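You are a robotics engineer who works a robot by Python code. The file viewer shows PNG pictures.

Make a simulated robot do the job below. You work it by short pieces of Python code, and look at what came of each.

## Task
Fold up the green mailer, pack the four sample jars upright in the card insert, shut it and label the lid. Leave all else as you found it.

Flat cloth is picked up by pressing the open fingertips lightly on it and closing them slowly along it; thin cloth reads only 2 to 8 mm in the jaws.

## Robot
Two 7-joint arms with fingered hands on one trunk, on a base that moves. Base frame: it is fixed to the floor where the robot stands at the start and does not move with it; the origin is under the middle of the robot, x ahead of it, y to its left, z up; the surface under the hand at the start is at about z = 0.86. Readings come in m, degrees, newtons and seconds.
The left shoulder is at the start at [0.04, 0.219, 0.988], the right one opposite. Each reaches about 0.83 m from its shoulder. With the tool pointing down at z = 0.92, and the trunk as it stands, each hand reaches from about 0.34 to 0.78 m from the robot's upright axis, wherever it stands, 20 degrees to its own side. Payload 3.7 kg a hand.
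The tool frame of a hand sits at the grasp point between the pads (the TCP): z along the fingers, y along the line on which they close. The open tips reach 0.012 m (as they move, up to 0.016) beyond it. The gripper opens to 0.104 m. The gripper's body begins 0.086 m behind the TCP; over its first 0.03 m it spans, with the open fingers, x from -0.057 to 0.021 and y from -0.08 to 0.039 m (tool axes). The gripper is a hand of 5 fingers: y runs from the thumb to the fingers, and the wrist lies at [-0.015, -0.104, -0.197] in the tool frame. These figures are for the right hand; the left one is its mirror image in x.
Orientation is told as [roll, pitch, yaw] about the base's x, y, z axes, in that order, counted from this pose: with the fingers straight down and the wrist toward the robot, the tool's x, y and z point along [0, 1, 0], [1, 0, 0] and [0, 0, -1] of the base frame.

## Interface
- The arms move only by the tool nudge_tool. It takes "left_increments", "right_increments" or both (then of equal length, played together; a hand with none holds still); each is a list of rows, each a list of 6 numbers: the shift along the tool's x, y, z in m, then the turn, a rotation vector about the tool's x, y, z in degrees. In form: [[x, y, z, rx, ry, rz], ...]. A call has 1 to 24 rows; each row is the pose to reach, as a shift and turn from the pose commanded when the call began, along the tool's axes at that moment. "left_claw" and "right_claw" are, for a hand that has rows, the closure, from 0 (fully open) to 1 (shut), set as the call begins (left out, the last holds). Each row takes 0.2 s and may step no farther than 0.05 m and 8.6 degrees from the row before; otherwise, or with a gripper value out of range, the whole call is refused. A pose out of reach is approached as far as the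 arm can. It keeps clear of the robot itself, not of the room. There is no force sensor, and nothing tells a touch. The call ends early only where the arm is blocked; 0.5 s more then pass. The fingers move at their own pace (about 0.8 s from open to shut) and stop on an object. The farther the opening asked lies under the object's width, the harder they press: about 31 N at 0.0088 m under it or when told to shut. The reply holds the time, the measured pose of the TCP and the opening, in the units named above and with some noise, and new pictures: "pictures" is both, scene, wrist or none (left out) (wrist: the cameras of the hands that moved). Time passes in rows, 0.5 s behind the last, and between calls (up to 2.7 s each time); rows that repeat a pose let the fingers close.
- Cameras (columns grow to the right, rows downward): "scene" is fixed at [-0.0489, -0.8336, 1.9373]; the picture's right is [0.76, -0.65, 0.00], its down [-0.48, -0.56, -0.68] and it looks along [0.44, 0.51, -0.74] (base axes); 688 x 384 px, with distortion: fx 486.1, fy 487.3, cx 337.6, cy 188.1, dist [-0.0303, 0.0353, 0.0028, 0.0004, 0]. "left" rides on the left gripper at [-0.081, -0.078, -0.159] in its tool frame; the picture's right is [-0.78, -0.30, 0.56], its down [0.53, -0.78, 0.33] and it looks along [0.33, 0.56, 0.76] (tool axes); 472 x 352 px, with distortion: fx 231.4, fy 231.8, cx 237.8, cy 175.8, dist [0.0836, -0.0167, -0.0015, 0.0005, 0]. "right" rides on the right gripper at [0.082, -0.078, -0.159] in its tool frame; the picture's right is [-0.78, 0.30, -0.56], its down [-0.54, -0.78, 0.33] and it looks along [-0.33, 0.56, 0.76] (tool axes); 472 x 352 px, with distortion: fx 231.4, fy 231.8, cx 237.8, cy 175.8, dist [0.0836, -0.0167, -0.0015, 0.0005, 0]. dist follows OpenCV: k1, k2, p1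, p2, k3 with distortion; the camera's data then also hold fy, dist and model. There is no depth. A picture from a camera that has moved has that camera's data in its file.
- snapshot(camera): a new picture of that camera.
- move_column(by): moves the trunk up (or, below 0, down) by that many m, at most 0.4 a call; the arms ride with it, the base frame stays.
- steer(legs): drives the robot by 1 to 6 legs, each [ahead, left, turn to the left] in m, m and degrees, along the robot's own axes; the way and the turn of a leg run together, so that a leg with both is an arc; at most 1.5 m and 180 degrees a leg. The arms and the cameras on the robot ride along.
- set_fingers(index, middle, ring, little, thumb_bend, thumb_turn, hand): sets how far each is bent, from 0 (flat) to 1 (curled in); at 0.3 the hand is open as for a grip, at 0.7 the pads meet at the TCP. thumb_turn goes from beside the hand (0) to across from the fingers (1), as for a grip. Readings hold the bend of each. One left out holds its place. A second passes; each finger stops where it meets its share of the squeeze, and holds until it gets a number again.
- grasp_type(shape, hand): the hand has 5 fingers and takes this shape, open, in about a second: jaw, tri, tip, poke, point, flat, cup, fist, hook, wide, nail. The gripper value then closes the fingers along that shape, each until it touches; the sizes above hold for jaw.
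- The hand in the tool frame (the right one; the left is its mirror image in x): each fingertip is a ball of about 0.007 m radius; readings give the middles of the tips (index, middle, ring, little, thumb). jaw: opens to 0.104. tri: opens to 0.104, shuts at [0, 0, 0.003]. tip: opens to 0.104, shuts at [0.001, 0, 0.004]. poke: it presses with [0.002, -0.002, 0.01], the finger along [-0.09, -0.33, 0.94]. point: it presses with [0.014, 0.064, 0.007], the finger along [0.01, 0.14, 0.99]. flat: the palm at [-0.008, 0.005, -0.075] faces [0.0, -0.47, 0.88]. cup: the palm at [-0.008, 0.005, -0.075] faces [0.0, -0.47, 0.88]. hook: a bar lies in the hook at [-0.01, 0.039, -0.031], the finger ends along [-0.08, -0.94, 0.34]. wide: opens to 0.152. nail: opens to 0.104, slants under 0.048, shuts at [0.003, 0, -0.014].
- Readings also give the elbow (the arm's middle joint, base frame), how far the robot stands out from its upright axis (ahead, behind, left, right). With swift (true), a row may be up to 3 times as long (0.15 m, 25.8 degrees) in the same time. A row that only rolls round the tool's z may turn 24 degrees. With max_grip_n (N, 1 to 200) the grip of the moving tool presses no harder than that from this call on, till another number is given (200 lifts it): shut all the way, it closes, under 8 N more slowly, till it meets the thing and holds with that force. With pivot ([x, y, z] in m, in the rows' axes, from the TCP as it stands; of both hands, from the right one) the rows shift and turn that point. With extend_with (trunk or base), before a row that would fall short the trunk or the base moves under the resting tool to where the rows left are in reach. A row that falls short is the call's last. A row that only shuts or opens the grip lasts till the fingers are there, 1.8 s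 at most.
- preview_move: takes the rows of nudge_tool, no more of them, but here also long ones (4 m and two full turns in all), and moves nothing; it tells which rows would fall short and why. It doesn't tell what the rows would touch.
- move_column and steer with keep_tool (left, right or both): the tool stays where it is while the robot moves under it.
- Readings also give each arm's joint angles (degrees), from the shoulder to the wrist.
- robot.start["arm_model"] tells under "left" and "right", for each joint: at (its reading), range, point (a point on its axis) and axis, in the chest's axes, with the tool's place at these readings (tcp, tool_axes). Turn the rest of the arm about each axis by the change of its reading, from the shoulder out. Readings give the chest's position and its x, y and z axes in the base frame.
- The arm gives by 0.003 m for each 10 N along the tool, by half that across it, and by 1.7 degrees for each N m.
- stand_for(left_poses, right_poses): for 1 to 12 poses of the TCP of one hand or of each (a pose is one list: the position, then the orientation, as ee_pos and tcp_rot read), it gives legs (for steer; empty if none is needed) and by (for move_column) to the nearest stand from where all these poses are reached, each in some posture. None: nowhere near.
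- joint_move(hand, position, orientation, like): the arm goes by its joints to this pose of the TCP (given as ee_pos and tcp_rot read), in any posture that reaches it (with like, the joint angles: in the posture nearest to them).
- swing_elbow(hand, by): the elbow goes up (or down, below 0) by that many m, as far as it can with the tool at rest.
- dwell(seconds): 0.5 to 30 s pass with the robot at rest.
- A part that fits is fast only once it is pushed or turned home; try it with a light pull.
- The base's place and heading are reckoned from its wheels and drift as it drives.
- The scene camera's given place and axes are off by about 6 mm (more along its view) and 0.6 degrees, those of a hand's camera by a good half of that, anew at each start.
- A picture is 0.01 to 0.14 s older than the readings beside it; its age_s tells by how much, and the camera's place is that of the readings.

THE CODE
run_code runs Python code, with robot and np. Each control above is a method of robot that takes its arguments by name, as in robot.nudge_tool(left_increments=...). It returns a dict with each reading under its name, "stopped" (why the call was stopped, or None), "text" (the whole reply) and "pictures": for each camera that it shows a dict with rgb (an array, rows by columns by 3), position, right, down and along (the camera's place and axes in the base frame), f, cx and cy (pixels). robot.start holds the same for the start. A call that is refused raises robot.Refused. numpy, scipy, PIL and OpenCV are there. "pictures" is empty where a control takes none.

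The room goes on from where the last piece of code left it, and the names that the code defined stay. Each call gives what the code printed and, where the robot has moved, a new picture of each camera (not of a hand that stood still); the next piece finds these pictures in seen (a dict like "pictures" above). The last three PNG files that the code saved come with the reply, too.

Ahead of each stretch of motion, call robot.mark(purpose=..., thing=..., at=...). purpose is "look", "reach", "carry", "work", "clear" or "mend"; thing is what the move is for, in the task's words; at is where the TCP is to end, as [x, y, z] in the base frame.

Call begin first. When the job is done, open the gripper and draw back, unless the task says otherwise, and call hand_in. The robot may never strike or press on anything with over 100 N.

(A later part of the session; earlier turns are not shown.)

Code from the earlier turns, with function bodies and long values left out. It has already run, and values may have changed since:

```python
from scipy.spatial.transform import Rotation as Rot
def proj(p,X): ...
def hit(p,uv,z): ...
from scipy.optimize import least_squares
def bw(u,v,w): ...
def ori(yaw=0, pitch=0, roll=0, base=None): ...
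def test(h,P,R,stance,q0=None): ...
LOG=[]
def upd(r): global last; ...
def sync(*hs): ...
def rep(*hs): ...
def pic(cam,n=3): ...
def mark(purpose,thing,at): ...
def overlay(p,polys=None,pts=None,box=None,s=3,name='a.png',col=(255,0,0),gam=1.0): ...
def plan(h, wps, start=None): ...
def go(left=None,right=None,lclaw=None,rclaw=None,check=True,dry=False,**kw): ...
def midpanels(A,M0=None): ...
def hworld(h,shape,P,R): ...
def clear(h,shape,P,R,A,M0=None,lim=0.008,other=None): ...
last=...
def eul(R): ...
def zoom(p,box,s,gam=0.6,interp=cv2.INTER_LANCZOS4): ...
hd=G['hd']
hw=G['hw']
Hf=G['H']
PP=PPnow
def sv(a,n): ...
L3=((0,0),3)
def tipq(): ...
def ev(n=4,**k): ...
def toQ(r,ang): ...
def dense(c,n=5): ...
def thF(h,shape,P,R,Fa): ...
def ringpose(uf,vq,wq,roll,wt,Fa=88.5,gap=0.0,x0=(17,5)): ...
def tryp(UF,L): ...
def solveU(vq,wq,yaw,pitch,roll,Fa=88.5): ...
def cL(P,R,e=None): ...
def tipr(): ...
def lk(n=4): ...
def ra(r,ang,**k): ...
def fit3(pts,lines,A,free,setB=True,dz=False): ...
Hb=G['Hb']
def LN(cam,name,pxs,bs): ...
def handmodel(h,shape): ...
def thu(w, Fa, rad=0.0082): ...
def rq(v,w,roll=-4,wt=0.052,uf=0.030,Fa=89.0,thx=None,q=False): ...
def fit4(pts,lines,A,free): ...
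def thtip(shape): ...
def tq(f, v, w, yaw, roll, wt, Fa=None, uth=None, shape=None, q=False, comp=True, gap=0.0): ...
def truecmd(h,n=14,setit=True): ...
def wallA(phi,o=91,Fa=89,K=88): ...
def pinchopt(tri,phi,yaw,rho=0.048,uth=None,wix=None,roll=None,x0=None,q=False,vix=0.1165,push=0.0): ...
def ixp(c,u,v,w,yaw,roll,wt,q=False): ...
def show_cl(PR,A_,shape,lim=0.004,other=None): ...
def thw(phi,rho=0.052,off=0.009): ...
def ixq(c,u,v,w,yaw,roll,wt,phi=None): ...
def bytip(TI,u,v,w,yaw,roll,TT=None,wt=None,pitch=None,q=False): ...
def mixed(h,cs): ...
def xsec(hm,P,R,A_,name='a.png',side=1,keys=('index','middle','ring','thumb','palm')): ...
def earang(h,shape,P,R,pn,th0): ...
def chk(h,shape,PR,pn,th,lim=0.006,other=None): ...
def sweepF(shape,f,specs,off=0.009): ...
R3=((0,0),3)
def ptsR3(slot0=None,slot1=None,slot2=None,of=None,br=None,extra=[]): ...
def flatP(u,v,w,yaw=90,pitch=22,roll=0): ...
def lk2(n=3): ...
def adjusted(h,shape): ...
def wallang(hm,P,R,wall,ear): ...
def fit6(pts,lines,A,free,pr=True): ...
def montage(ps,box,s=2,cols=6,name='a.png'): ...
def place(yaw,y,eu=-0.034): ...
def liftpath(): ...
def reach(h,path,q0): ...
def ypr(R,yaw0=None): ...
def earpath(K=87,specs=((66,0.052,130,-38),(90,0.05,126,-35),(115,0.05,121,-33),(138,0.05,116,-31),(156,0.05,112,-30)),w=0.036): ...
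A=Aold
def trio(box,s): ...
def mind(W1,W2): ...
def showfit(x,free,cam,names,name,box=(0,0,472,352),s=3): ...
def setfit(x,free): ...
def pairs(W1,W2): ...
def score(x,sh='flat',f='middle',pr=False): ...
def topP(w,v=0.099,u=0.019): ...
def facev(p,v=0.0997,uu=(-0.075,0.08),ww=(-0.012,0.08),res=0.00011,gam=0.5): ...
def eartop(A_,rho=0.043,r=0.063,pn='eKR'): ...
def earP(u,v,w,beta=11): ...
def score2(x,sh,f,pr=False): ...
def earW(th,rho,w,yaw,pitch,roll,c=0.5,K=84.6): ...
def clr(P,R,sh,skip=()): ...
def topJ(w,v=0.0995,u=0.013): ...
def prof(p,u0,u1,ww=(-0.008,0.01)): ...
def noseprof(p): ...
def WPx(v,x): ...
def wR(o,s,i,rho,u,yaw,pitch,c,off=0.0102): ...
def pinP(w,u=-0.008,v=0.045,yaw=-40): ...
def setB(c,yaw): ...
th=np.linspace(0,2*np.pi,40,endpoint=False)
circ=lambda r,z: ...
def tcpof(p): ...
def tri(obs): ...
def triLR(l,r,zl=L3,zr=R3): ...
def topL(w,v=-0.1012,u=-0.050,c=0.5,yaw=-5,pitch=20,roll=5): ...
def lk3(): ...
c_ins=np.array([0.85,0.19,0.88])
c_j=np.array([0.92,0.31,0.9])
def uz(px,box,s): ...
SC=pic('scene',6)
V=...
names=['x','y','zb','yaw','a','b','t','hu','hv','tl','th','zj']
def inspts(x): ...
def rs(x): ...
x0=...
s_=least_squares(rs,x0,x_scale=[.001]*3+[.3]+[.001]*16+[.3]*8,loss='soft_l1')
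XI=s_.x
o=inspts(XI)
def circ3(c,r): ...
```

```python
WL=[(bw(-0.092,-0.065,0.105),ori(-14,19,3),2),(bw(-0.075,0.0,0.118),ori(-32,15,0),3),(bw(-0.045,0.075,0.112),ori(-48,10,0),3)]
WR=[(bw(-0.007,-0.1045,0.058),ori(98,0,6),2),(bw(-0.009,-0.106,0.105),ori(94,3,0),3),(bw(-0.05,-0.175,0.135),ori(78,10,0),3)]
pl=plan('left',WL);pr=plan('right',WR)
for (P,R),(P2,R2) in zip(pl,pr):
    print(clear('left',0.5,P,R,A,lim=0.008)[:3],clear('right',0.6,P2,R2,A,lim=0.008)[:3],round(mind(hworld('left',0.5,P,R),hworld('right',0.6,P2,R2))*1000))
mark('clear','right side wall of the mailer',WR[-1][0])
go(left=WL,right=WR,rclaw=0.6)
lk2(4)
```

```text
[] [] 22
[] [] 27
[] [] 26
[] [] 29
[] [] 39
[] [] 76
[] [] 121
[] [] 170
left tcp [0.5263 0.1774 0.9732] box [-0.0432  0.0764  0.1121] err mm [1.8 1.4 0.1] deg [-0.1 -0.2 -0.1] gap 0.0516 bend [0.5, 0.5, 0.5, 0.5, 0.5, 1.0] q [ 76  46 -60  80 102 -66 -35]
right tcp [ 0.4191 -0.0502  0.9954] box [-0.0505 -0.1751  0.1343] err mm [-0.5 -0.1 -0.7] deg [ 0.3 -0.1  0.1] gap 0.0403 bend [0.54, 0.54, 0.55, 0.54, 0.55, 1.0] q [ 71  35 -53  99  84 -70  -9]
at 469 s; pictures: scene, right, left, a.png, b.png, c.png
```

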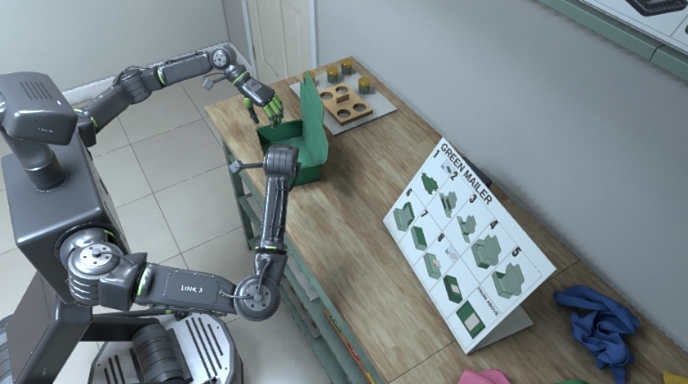

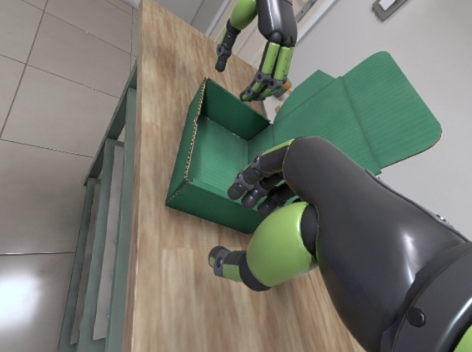

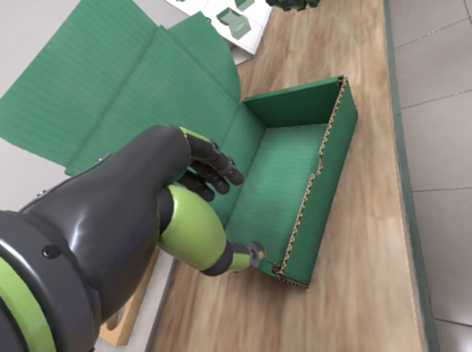

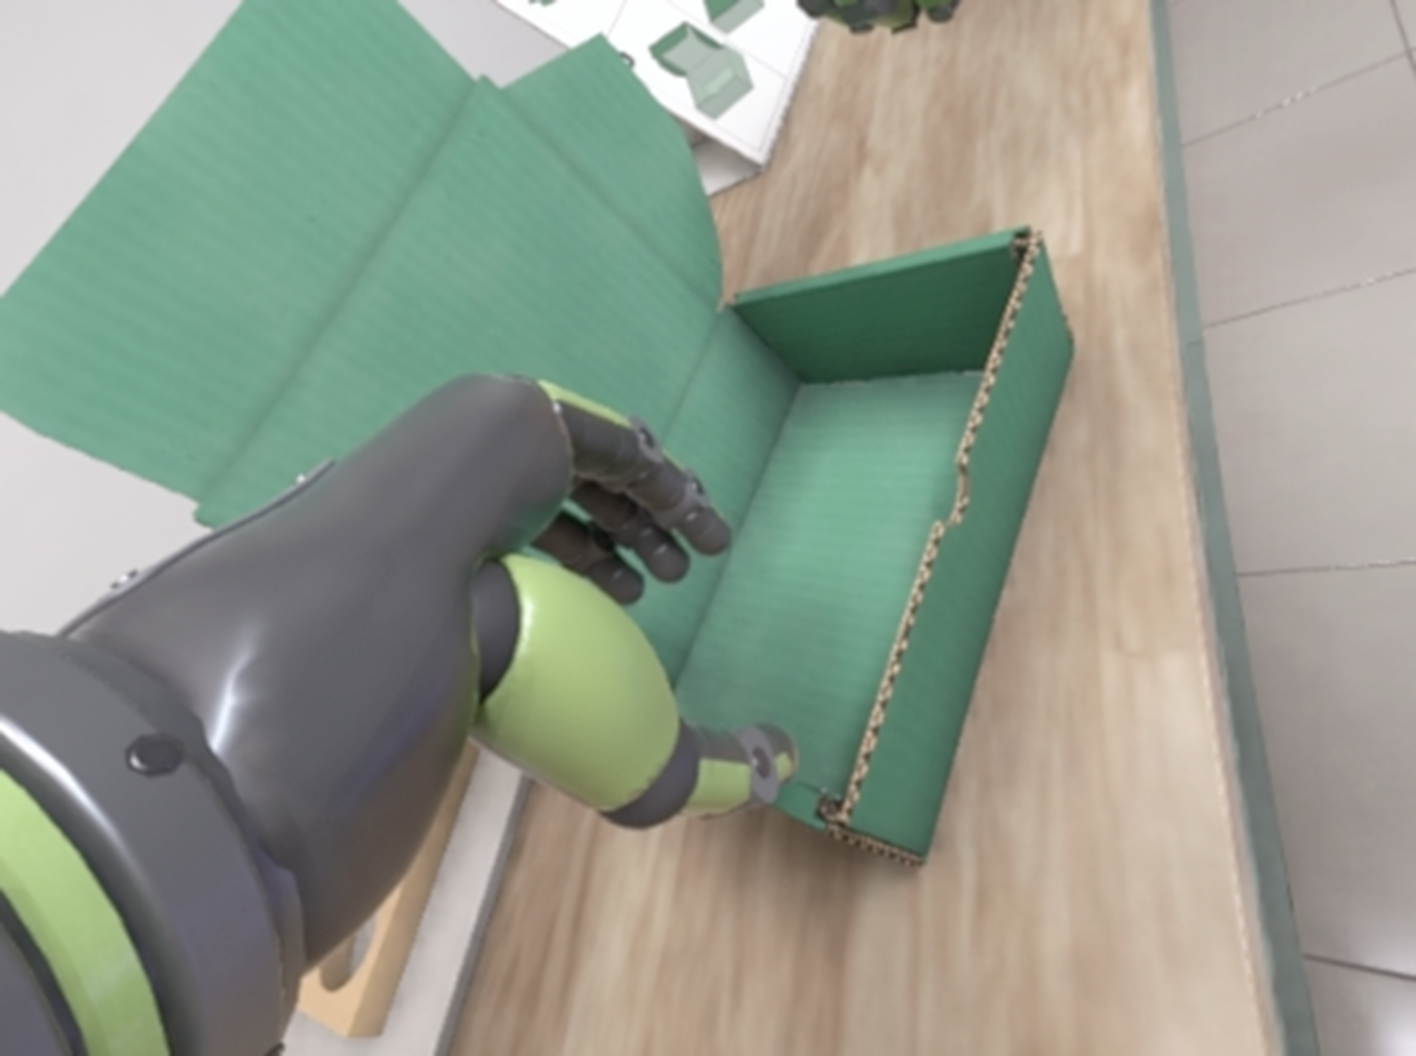

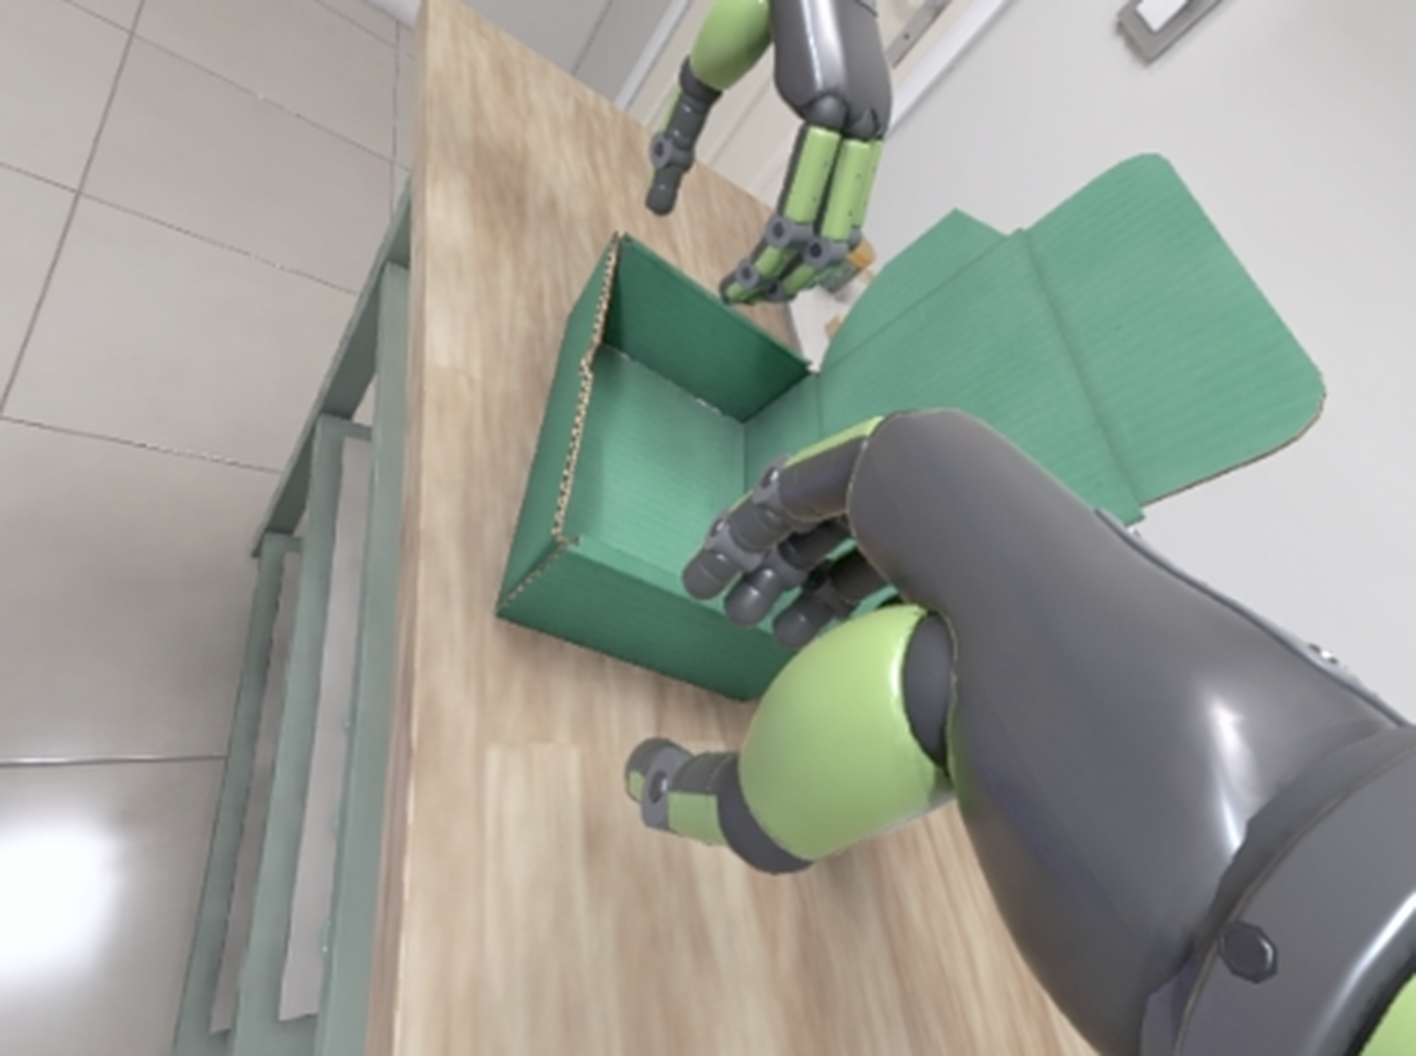

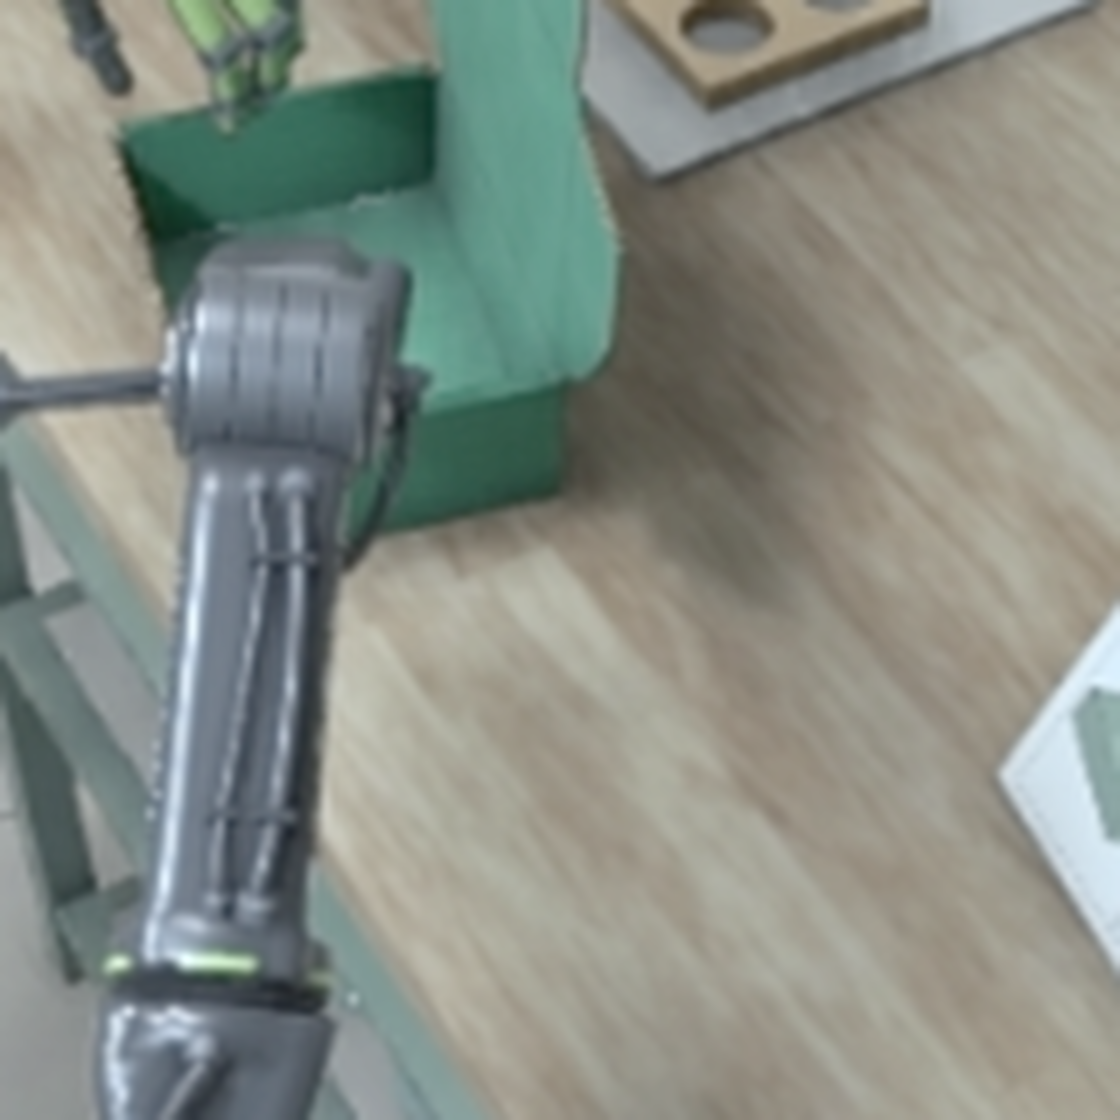

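```python
PP['left']=pic('left',8);PP['right']=pic('right',8)
sv(zoom(PP['left'],(230,65,370,145),10,0.55),'a.png'); sv(zoom(PP['right'],(180,65,290,155),12,0.55),'b.png')
pts=[('right','oR',-0.0722,-hw,-0.003,(497,613),R3),('right','oR',0.0722,-hw,-0.003,(748,701),R3),('right','F',-(hd+Hf),-0.105,-0.0015,(556,537),R3),('right','F',-(hd+Hf),0.105,-0.0015,(617,236),R3),
('right','base',0.0693,0.0998,0,(744,421),R3),('right','lid',hd+Hb+0.1385,0.0965,0,(1022,229),R3),('right','lid',hd+Hb+0.1385,-0.0965,0,(1142,518),R3),
('left','base',0.0693,-0.0998,0,(801,383),L3),('left','F',-(hd+Hf),-0.105,-0.0015,(1036,234),L3),('left','F',-(hd+Hf),0.105,-0.0015,(842,822),L3),('left','oL',-0.0722,hw,-0.003,(922,864),L3),('left','oR',-0.0722,-hw,-0.003,(1074,345),L3),
('left','lid',hd+Hb+0.1385,-0.0965,0,(482,76),L3),('left','lid',hd+Hb+0.1385,0.0965,0,(196,517),L3),('left','K',hd+Hb,-0.105,0,(724,305),L3),('right','K',hd+Hb,0.105,0,(816,372),R3)]
fr_=['F','K','lid']
x=fit6(pts,[],A,fr_); setfit(x,fr_)
pn=midpanels(A)
overlay(PP['left'],{k:pn[k] for k in ['base','F','K','oR','iR','oL','iL','lid','fR','tuck']},s=3,name='c.png',gam=0.7)
```

```text
d(uvw) [4.2 4.  0.8] rot [-0.    0.01 -0.17] {'F': np.float64(84.6), 'K': np.float64(83.1), 'lid': np.float64(1.7)} [1.1 0.7 1.3 0.7 2.  0.7 0.5 1.1 0.5 0.7 0.9 0.2 0.2 0.4 1.2 0.8] []
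B [0.5408 0.0921 0.8611] -23.7
at 469 s; pictures: a.png, b.png, c.png
```

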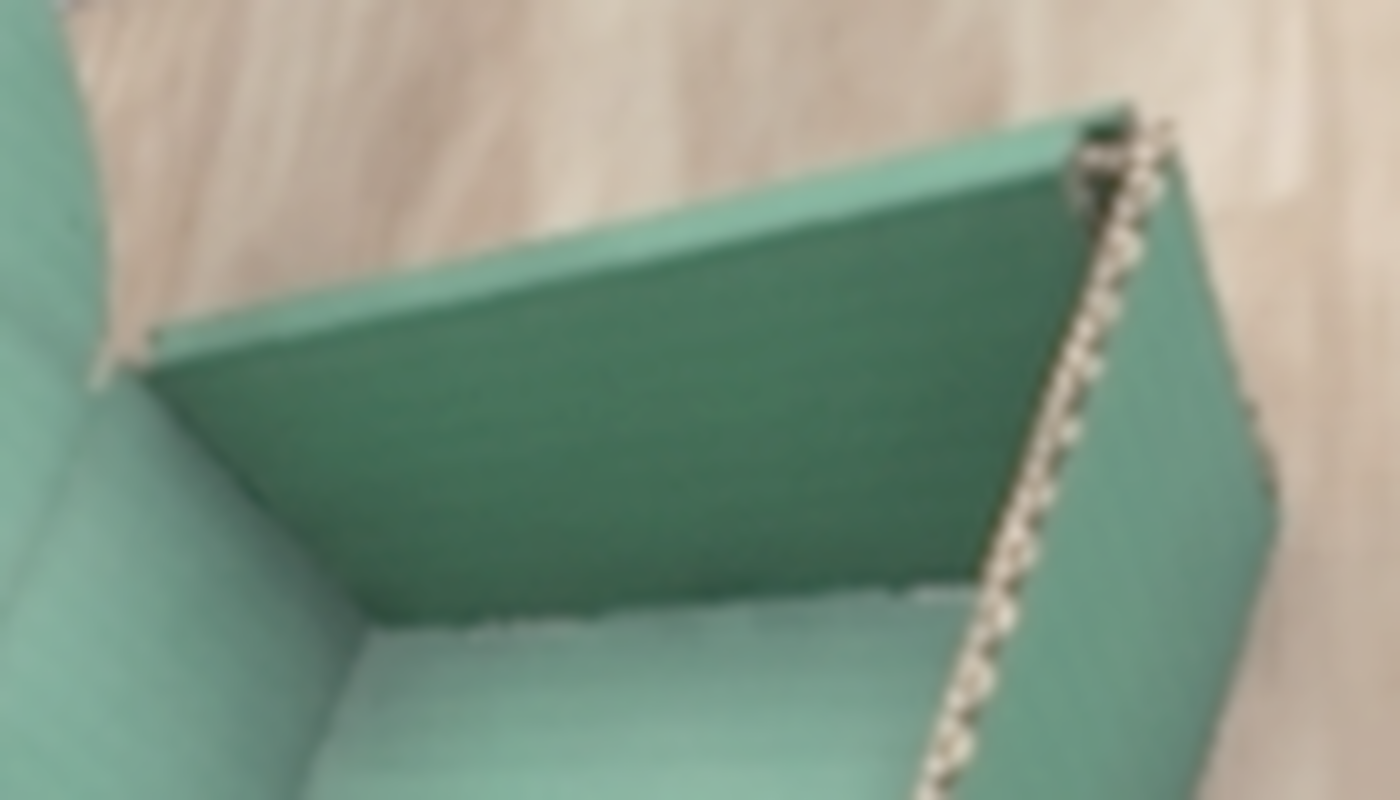

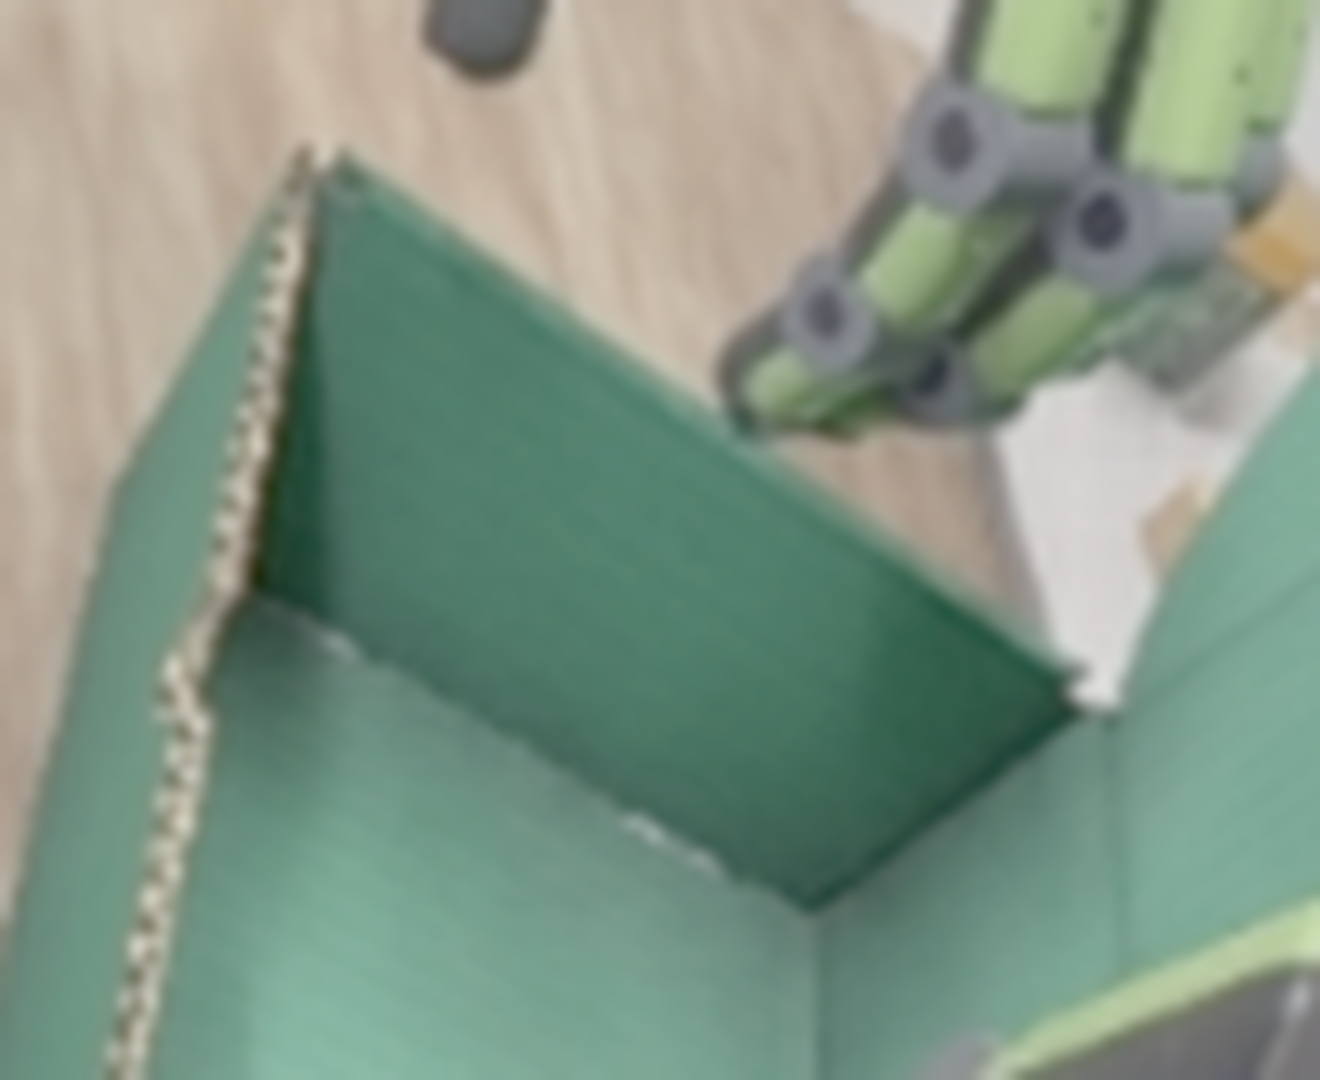

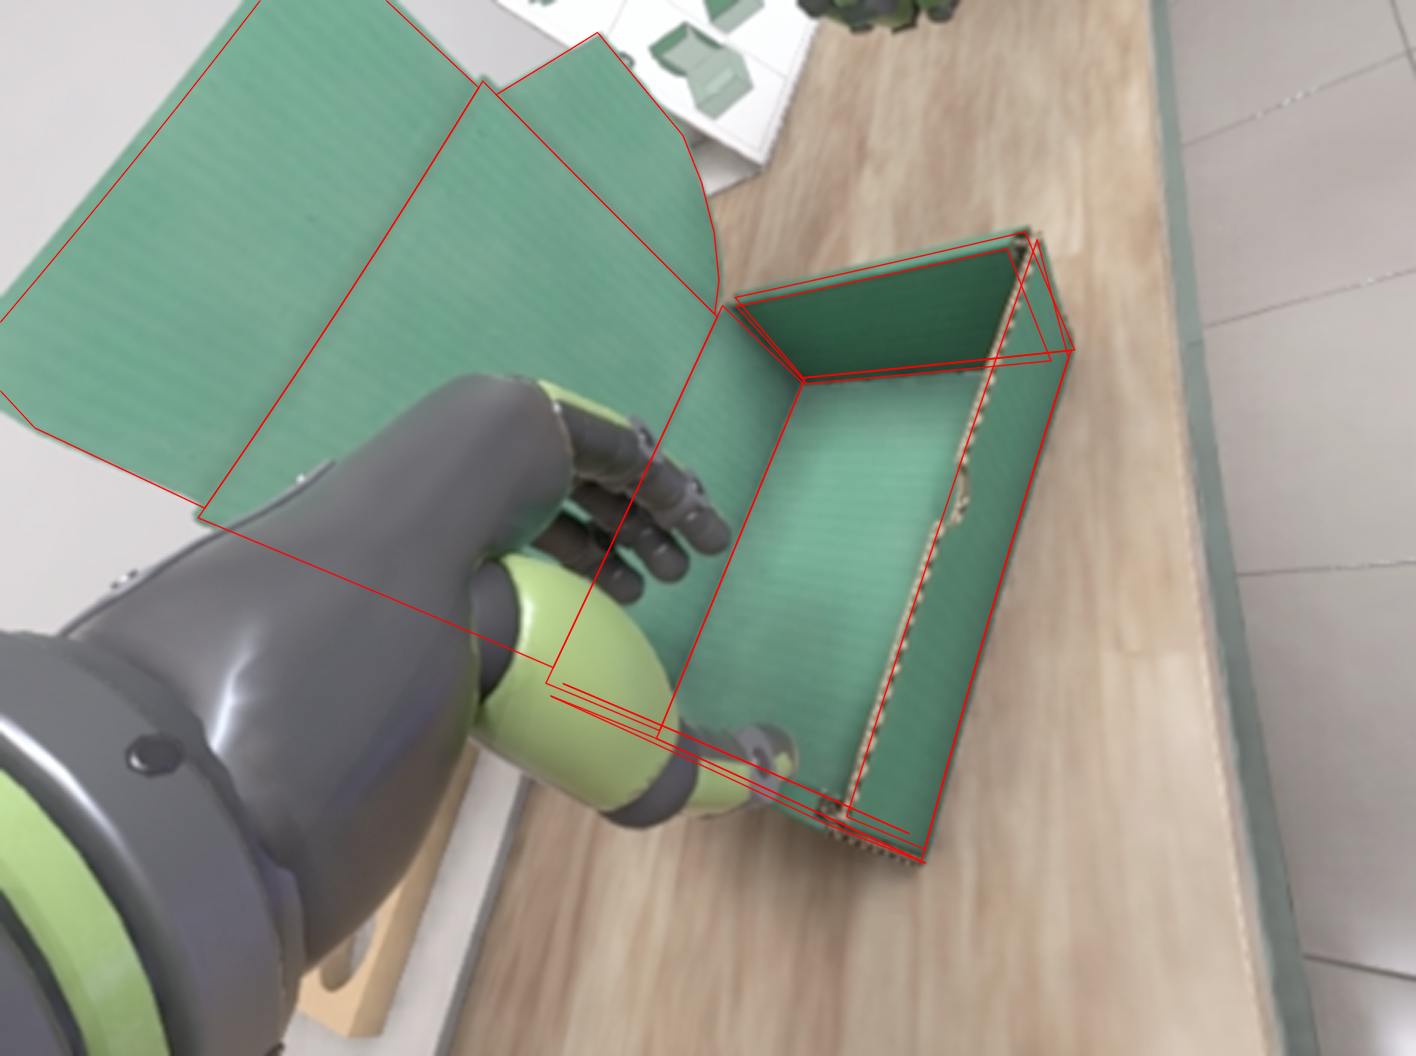

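```python
for k,pxs,z in [(1,[(555,150),(1095,15)],0.859),(0,[(545,335),(1245,92)],0.859),(1,[(600,190),(1140,72),(905,985),(10,828)],0.8657)]:
    p,bx,s,dd=V[k]
    print([np.round(hit(p,uz(px,bx,s)-XI[20+2*k:22+2*k],z),3).tolist() for px in pxs])
for px in [(645,98),(1160,510),(0,325)]: print('scene',np.round(hit(SC,uz(px,(280,45),9)-XI[26:28],0.859),3))
INS=dict(c=np.array([XI[0],XI[1],XI[2]]),yaw=XI[3]); JAR=[np.array([*XI[12+2*j:14+2*j],XI[2]]) for j in range(4)]
ql=last['left_joint angles']; qr=last['right_joint angles']
def tst(h,P,R,stance,q0):
    q,e,mg,el=test(h,P,R,stance,q0); return '%d%s(e%d)'%(mg,'' if e<0.002 else '!%.3f'%e,q[3])
for stn in [(0.105,0.28,-24),(0.12,0.32,-35),(0.125,0.35,-45),(0.13,0.40,-40),(0.12,0.33,-55)]:
    s4=(*stn,1.118); print(stn,'edge dist %.3f'%((0.398+0.172*stn[1]-stn[0])*0.9855))
    for roll in [0,15,25]:
        print('  insert roll',roll,tst('left',INS['c']+[0,0,0.034],ori(-90,5,roll,base=INS['yaw']),s4,ql),'box',tst('left',bw(0,0,0.034),ori(-90,5,roll),s4,ql),tst('left',bw(0,0.2,0.13),ori(-90,5,roll),s4,ql))
    for pitch in [5,15]:
        print('  jars pitch',pitch,[tst('left',J+[0,0,0.045],ori(-20,pitch,0,base=0),s4,ql) for J in JAR],[tst('left',bw(su*0.0326,sv_*0.0588,0.045),ori(-45,pitch,0),s4,ql) for su in(-1,1) for sv_ in (-1,1)])
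```

```text
[[1.087, 0.371, 0.859], [1.053, 0.155, 0.859]]
[[1.084, 0.356, 0.859], [1.039, 0.074, 0.859]]
[[1.035, 0.318, 0.866], [1.003, 0.123, 0.866], [0.731, 0.087, 0.866], [0.787, 0.404, 0.866]]
scene [1.099 0.408 0.859]
scene [1.057 0.056 0.859]
scene [0.783 0.457 0.859]
(0.105, 0.28, -24) edge dist 0.336
  insert roll 0 0!0.068(e2) box 46(e89) 29(e88)
  insert roll 15 0!0.023(e2) box 40(e103) 41(e101)
  insert roll 25 27(e29) box 33(e110) 33(e110)
  jars pitch 5 ['56(e74)', '30(e32)', '0!0.071(e2)', '0!0.066(e2)'] ['31(e112)', '22(e121)', '44(e97)', '37(e106)']
  jars pitch 15 ['60(e83)', '48(e50)', '0!0.043(e2)', '0!0.037(e2)'] ['25(e118)', '17(e126)', '39(e104)', '32(e111)']
(0.12, 0.32, -35) edge dist 0.328
  insert roll 0 0!0.029(e2) box 46(e97) 35(e100)
  insert roll 15 35(e37) box 33(e110) 31(e112)
  insert roll 25 53(e55) box 27(e116) 23(e120)
  jars pitch 5 ['54(e89)', '56(e58)', '2!0.016(e4)', '14!0.016(e16)'] ['27(e116)', '15(e128)', '41(e102)', '30(e113)']
  jars pitch 15 ['47(e96)', '66(e69)', '31(e33)', '31(e33)'] ['21(e122)', '10(e133)', '34(e109)', '24(e119)']
(0.125, 0.35, -45) edge dist 0.328
  insert roll 0 5(e7) box 40(e103) 36(e107)
  insert roll 15 49(e54) box 29(e114) 24(e119)
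  insert roll 25 61(e67) box 22(e121) 17(e126)
  jars pitch 5 ['46(e97)', '57(e69)', '32(e34)', '30(e32)'] ['24(e119)', '11(e132)', '36(e107)', '24(e119)']
  jars pitch 15 ['39(e104)', '64(e79)', '50(e52)', '49(e51)'] ['18(e125)', '6(e137)', '30(e113)', '19(e124)']
(0.13, 0.4, -40) edge dist 0.332
  insert roll 0 1!0.029(e3) box 52(e89) 39(e100)
  insert roll 15 35(e37) box 42(e101) 30(e113)
  insert roll 25 53(e55) box 35(e108) 22(e121)
  jars pitch 5 ['49(e91)', '55(e61)', '6!0.003(e8)', '15!0.022(e17)'] ['39(e104)', '23(e120)', '44(e91)', '36(e107)']
  jars pitch 15 ['44(e99)', '61(e72)', '39(e41)', '25(e27)'] ['32(e111)', '17(e126)', '44(e99)', '30(e113)']
(0.12, 0.33, -55) edge dist 0.330
  insert roll 0 34(e40) box 29(e114) 30(e113)
  insert roll 15 53(e65) box 18(e125) 19(e124)
  insert roll 25 61(e77) box 12(e131) 12(e131)
  jars pitch 5 ['41(e102)', '60(e77)', '45(e47)', '50(e52)'] ['12(e131)', '1(e142)', '24(e119)', '14(e129)']
  jars pitch 15 ['35(e108)', '55(e86)', '58(e60)', '63(e65)'] ['7(e136)', '0!0.026(e144)', '18(e125)', '10(e133)']
at 469 s; pictures: none, as the robot has not moved
```

```python
mark('reach','card insert',INS['c']+[0,0,0.034])
upd(robot.grasp_type(shape='tri',hand='left'))
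print(last['left_bend'],last['left_fingertips'],last['left_finger_gap']); rep('left')
print([l for l in last['text'].split('\n') if 'robot x' in l or 'stands' in l or 'chest pos' in l])
PP['right']=pic('right',3);PP['left']=pic('left',3)
sv(zoom(PP['right'],(180,0,340,130),8,0.7),'a.png'); sv(zoom(PP['left'],(100,80,340,320),5,0.7),'b.png')
```

```text
[0.33, 0.3, 0.94, 0.94, 0.35, 0.98] [[-0.0083, 0.0533, 0.0044], [0.0096, 0.0586, 0.005], [0.0262, -0.0073, -0.0523], [0.0362, -0.0097, -0.0577], [-0.001, -0.0593, 0.0012]] 0.096
left tcp [0.5262 0.1776 0.9728] box [-0.0477  0.0724  0.1117] err mm [ 1.7  1.5 -0.3] deg [-0.1 -0.1 -0.2] gap 0.096 bend [0.33, 0.3, 0.94, 0.94, 0.35, 0.98] q [ 76  46 -60  80 102 -66 -35]
['robot x, y, heading: [-0.0767, 0.0903, -9.9]', 'stands out: [0.637, 0.369, 0.512, 0.467]', 'chest position: [-0.0742, 0.0917, 1.1197]']
at 471 s; pictures: scene, left, a.png, b.png
```

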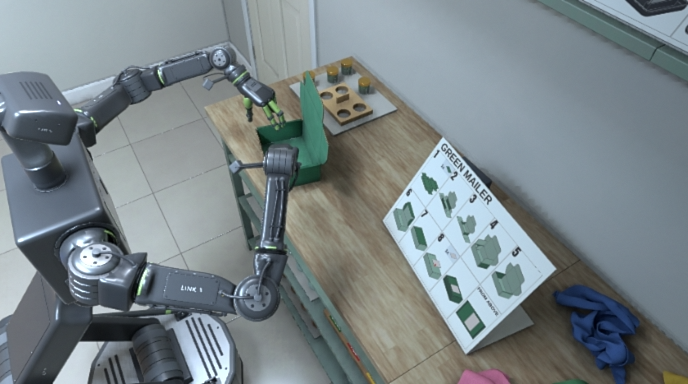

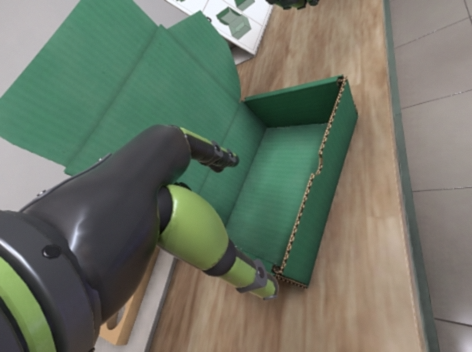

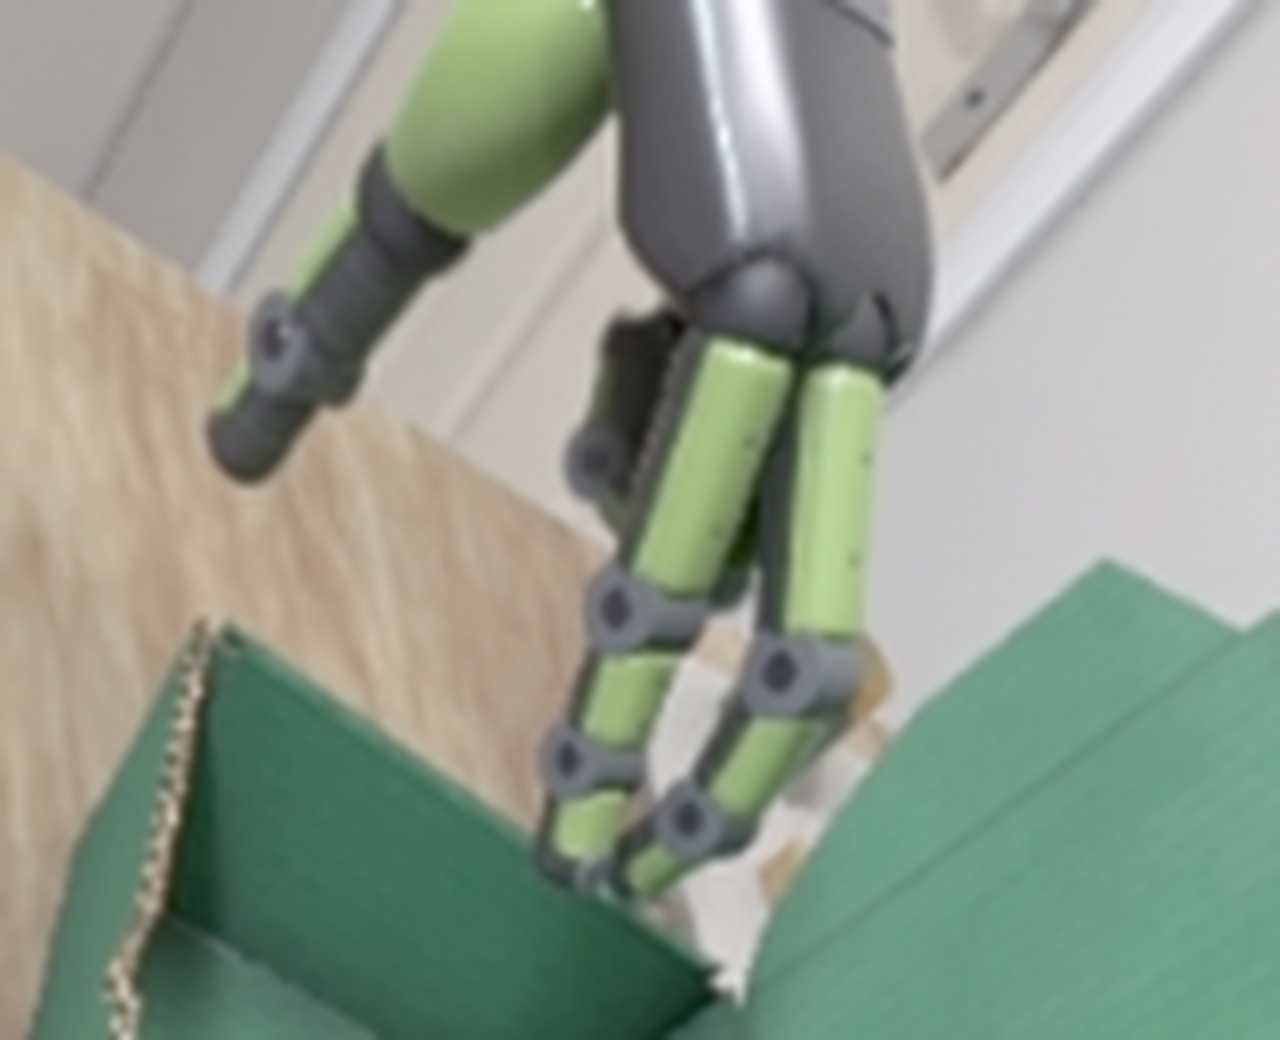

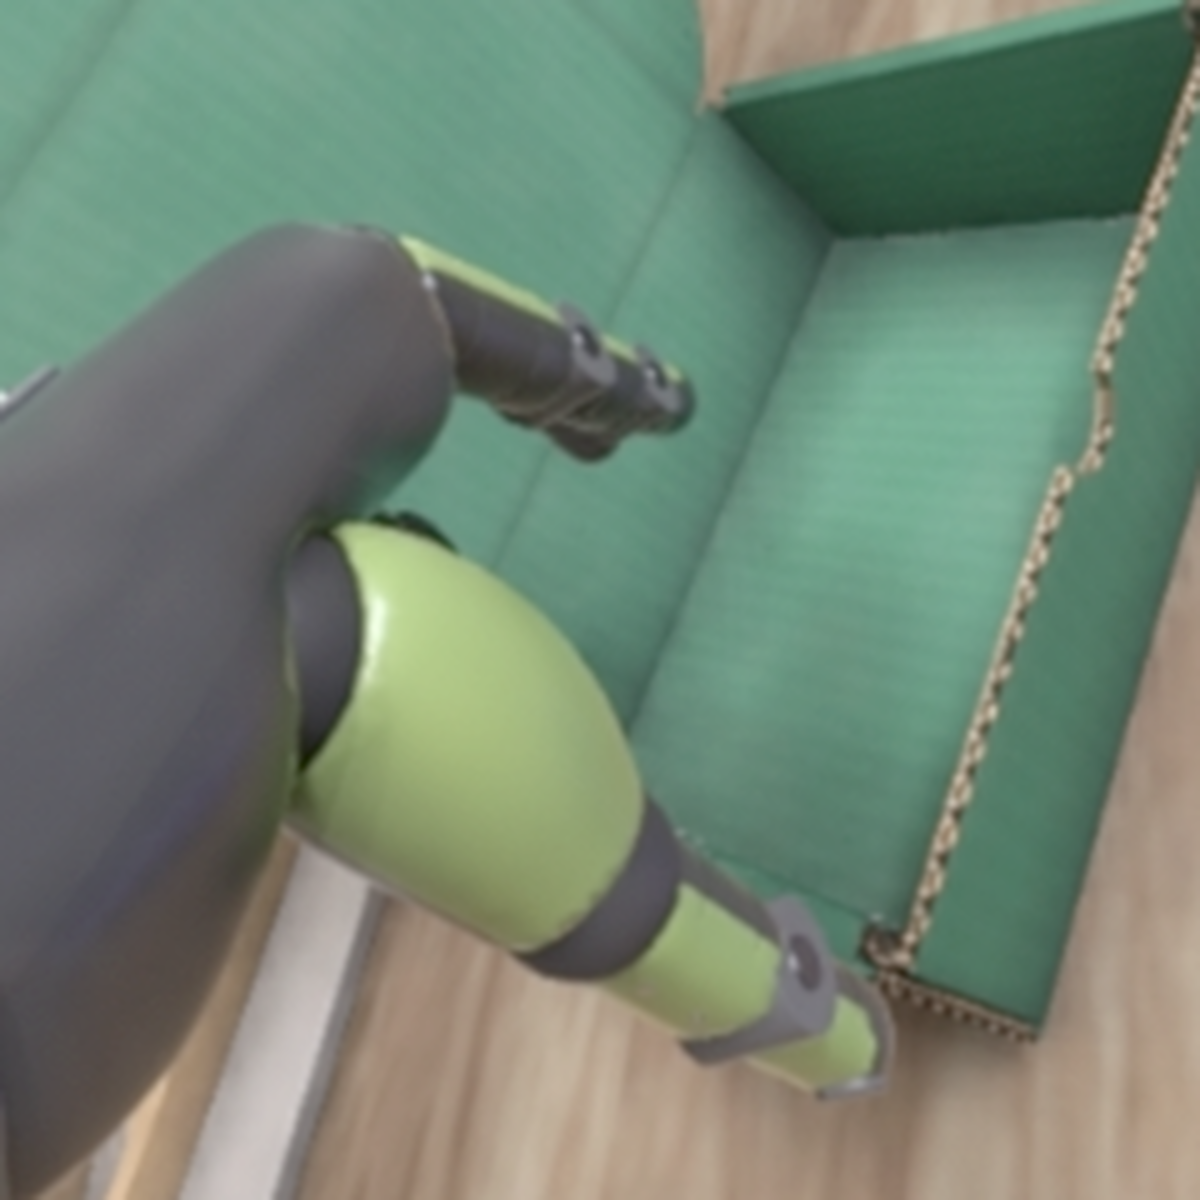

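```python
_hm9=handmodel
def handmodel(h,shape):
    if isinstance(shape,tuple) and shape[0]=='tri':
        S={k:v.copy() for k,v in _hm9(h,shape[1]).items()}; sx=1 if h=='left' else -1
        def pl_(P): 
            P=np.array(P,float); P[:,0]*=sx; return np.vstack([np.linspace(P[i],P[i+1],4,endpoint=False) for i in range(len(P)-1)]+[P[-1:]])
        S['ring']=pl_([[.027,.033,-.068,.0105],[.027,.016,-.031,.009],[.027,-.005,-.038,.008],[.026,-.007,-.052,.007]])
        S['little']=pl_([[.043,.028,-.075,.0105],[.041,.010,-.042,.009],[.038,-.007,-.046,.008],[.036,-.01,-.058,.007]])
        return S
    return _hm9(h,shape)
def T2(x,y,a):
    M=np.eye(4); M[:3,:3]=Rot.from_euler('z',a,degrees=True).as_matrix(); M[:2,3]=x,y; return M
def legto(s0,s1):
    th_=np.radians(s1[2]-s0[2]); d=T2(0,0,-s0[2])[:2,:2]@(np.array(s1[:2])-s0[:2]); k=1 if abs(th_)<1e-6 else (th_/2)/np.sin(th_/2)
    v=k*T2(0,0,-np.degrees(th_)/2)[:2,:2]@d; return [float(v[0]),float(v[1]),float(np.degrees(th_))]
def arcT(s0,leg,f):
    th_=np.radians(leg[2]*f); k=1 if abs(th_)<1e-6 else np.sin(th_/2)/(th_/2); d=k*T2(0,0,np.degrees(th_)/2)[:2,:2]@(np.array(leg[:2])*f)
    return T2(*s0)@T2(d[0],d[1],leg[2]*f)@np.linalg.inv(T2(*s0))
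ap=lambda M,P,R:(M[:3,:3]@P+M[:3,3],M[:3,:3]@R)
s0=(-0.0767,0.0903,-9.9); s1=(0.128,0.375,-45); leg=legto(s0,s1); print(leg)
M1=arcT(s0,leg,1); Mi=np.linalg.inv(M1)
Lend=(np.array([0.835,0.235,0.985]),ori(-85,5,15,base=INS['yaw'])); Rend=(bw(-0.06,-0.225,0.14),ori(60,12,0))
L0=ap(Mi,*Lend); R0=ap(Mi,*Rend); print(np.round(L0[0],3),eul(L0[1]),np.round(R0[0],3),eul(R0[1]))
for f in np.linspace(0,1,8):
    M=arcT(s0,leg,f); a=ap(M,*L0); b=ap(M,*R0)
    print(round(f,2),np.round(a[0],3),clear('left',('tri',0.6),*a,A,lim=0.07)[:1],np.round(b[0],3),clear('right',0.6,*b,A,lim=0.07)[:1])
WL=[(bw(-0.05,0.15,0.122),ori(-46,8,5)),L0]; WR=[R0]
for P,R in plan('left',WL): print(clear('left',('tri',0.3),P,R,A,lim=0.04)[:1],end=' ')
go(left=WL,right=WR,dry=True);
```

```text
[0.051211176992841695, 0.352494270254479, -35.1]
[0.582 0.382 0.985] [-35.7   5.   15. ] [ 0.409 -0.136  1.001] [95.1 12.   0. ]
0.0 [0.582 0.382 0.985] [] [ 0.409 -0.136  1.001] []
0.14 [0.623 0.371 0.985] [] [ 0.406 -0.13   1.001] []
0.29 [0.663 0.357 0.985] [] [ 0.402 -0.124  1.001] []
0.43 [0.701 0.338 0.985] [] [ 0.4   -0.117  1.001] []
0.57 [0.738 0.317 0.985] [] [ 0.398 -0.111  1.001] []
0.71 [0.773 0.293 0.985] [] [ 0.396 -0.104  1.001] []
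0.86 [0.805 0.265 0.985] [] [ 0.396 -0.097  1.001] []
1.0 [0.835 0.235 0.985] [] [ 0.395 -0.09   1.001] []
[(34, 'thumb15', 'oL')] [] [] [] [] [] [] 7 rows every row is in reach
left fingertips at the last pose, as now bent (base frame): [[0.605, 0.332, 0.983], [0.621, 0.336, 0.988], [0.585, 0.398, 1.043], [0.593, 0.404, 1.052], [0.553, 0.434, 0.977]]
right fingertips at the last pose, as now bent (base frame): [[0.413, -0.107, 1.003], [0.429, -0.113, 1.003], [0.444, -0.119, 1.007], [0.459, -0.124, 1.019], [0.401, -0.161, 0.993]]
at 473 s; pictures: scene
```

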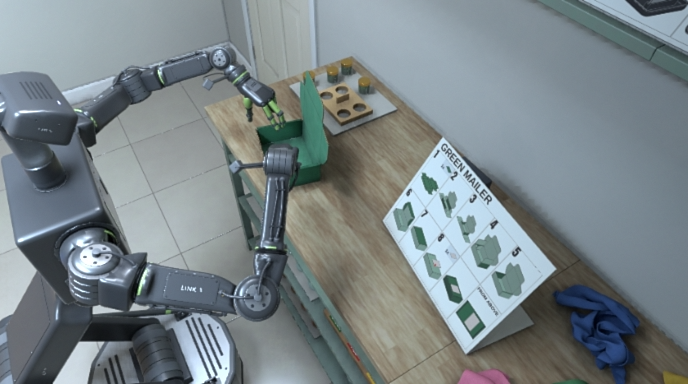

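```python
mark('reach','card insert',Lend[0])
go(left=WL,right=WR,lclaw=0.65)
r=upd(robot.steer(legs=[leg])); print(r.get('stopped')); print([l for l in last['text'].split('\n') if 'robot x' in l or 'stands' in l or 'chest' in l])
sync('left','right'); rep(); print(last['left_fingertips'])
PP['left']=pic('left',6);PP['right']=pic('right',6); PP['scene']=pic('scene',3)
sv(zoom(PP['left'],(0,0,472,352),3,0.8),'a.png'); sv(zoom(PP['right'],(0,0,472,352),3,0.7),'b.png')
```

```text
left tcp [0.5817 0.3821 0.9831] box [-0.0792  0.2819  0.122 ] err mm [-0.4 -0.4 -1.9] deg [-0.1 -0.  -0.3] gap 0.0341 bend [0.56, 0.56, 0.95, 0.96, 0.57, 1.0] q [ 76  61 -58  72  96 -66 -48]
right tcp [ 0.4094 -0.1352  1.0008] box [-0.0289 -0.261   0.1397] err mm [-0.3  1.  -0.3] deg [ 0.1  0.  -0.1] gap 0.0403 bend [0.54, 0.54, 0.55, 0.54, 0.55, 1.0] q [ 70  40 -46  85 104 -82 -41]
None
['robot x, y, heading: [0.1258, 0.3694, -44.8]', 'stands out: [0.645, 0.371, 0.558, 0.491]', 'chest position: [0.1279, 0.3693, 1.1167]', 'chest axes: [[0.7109, -0.7033, -0.0026], [0.7033, 0.7109, -0.0013], [0.0028, -0.0009, 1.0]]']
left tcp [0.8332 0.2332 0.9832] box [0.211  0.2467 0.1221] err mm [0. 0. 0.] deg [0. 0. 0.] gap 0.0342 bend [0.56, 0.56, 0.95, 0.96, 0.57, 1.0] q [ 76  61 -58  72  96 -66 -48]
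right tcp [ 0.3958 -0.0926  1.0032] box [-0.0585 -0.2275  0.1421] err mm [0. 0. 0.] deg [0. 0. 0.] gap 0.0403 bend [0.54, 0.54, 0.55, 0.54, 0.55, 1.0] q [ 70  40 -46  85 104 -82 -41]
[[-0.0087, 0.0258, 0.004], [0.0091, 0.026, 0.0034], [0.0253, -0.0072, -0.0549], [0.0354, -0.0074, -0.0622], [0.0002, -0.026, 0.0031]]
at 479 s; pictures: scene, right, left, a.png, b.png
```

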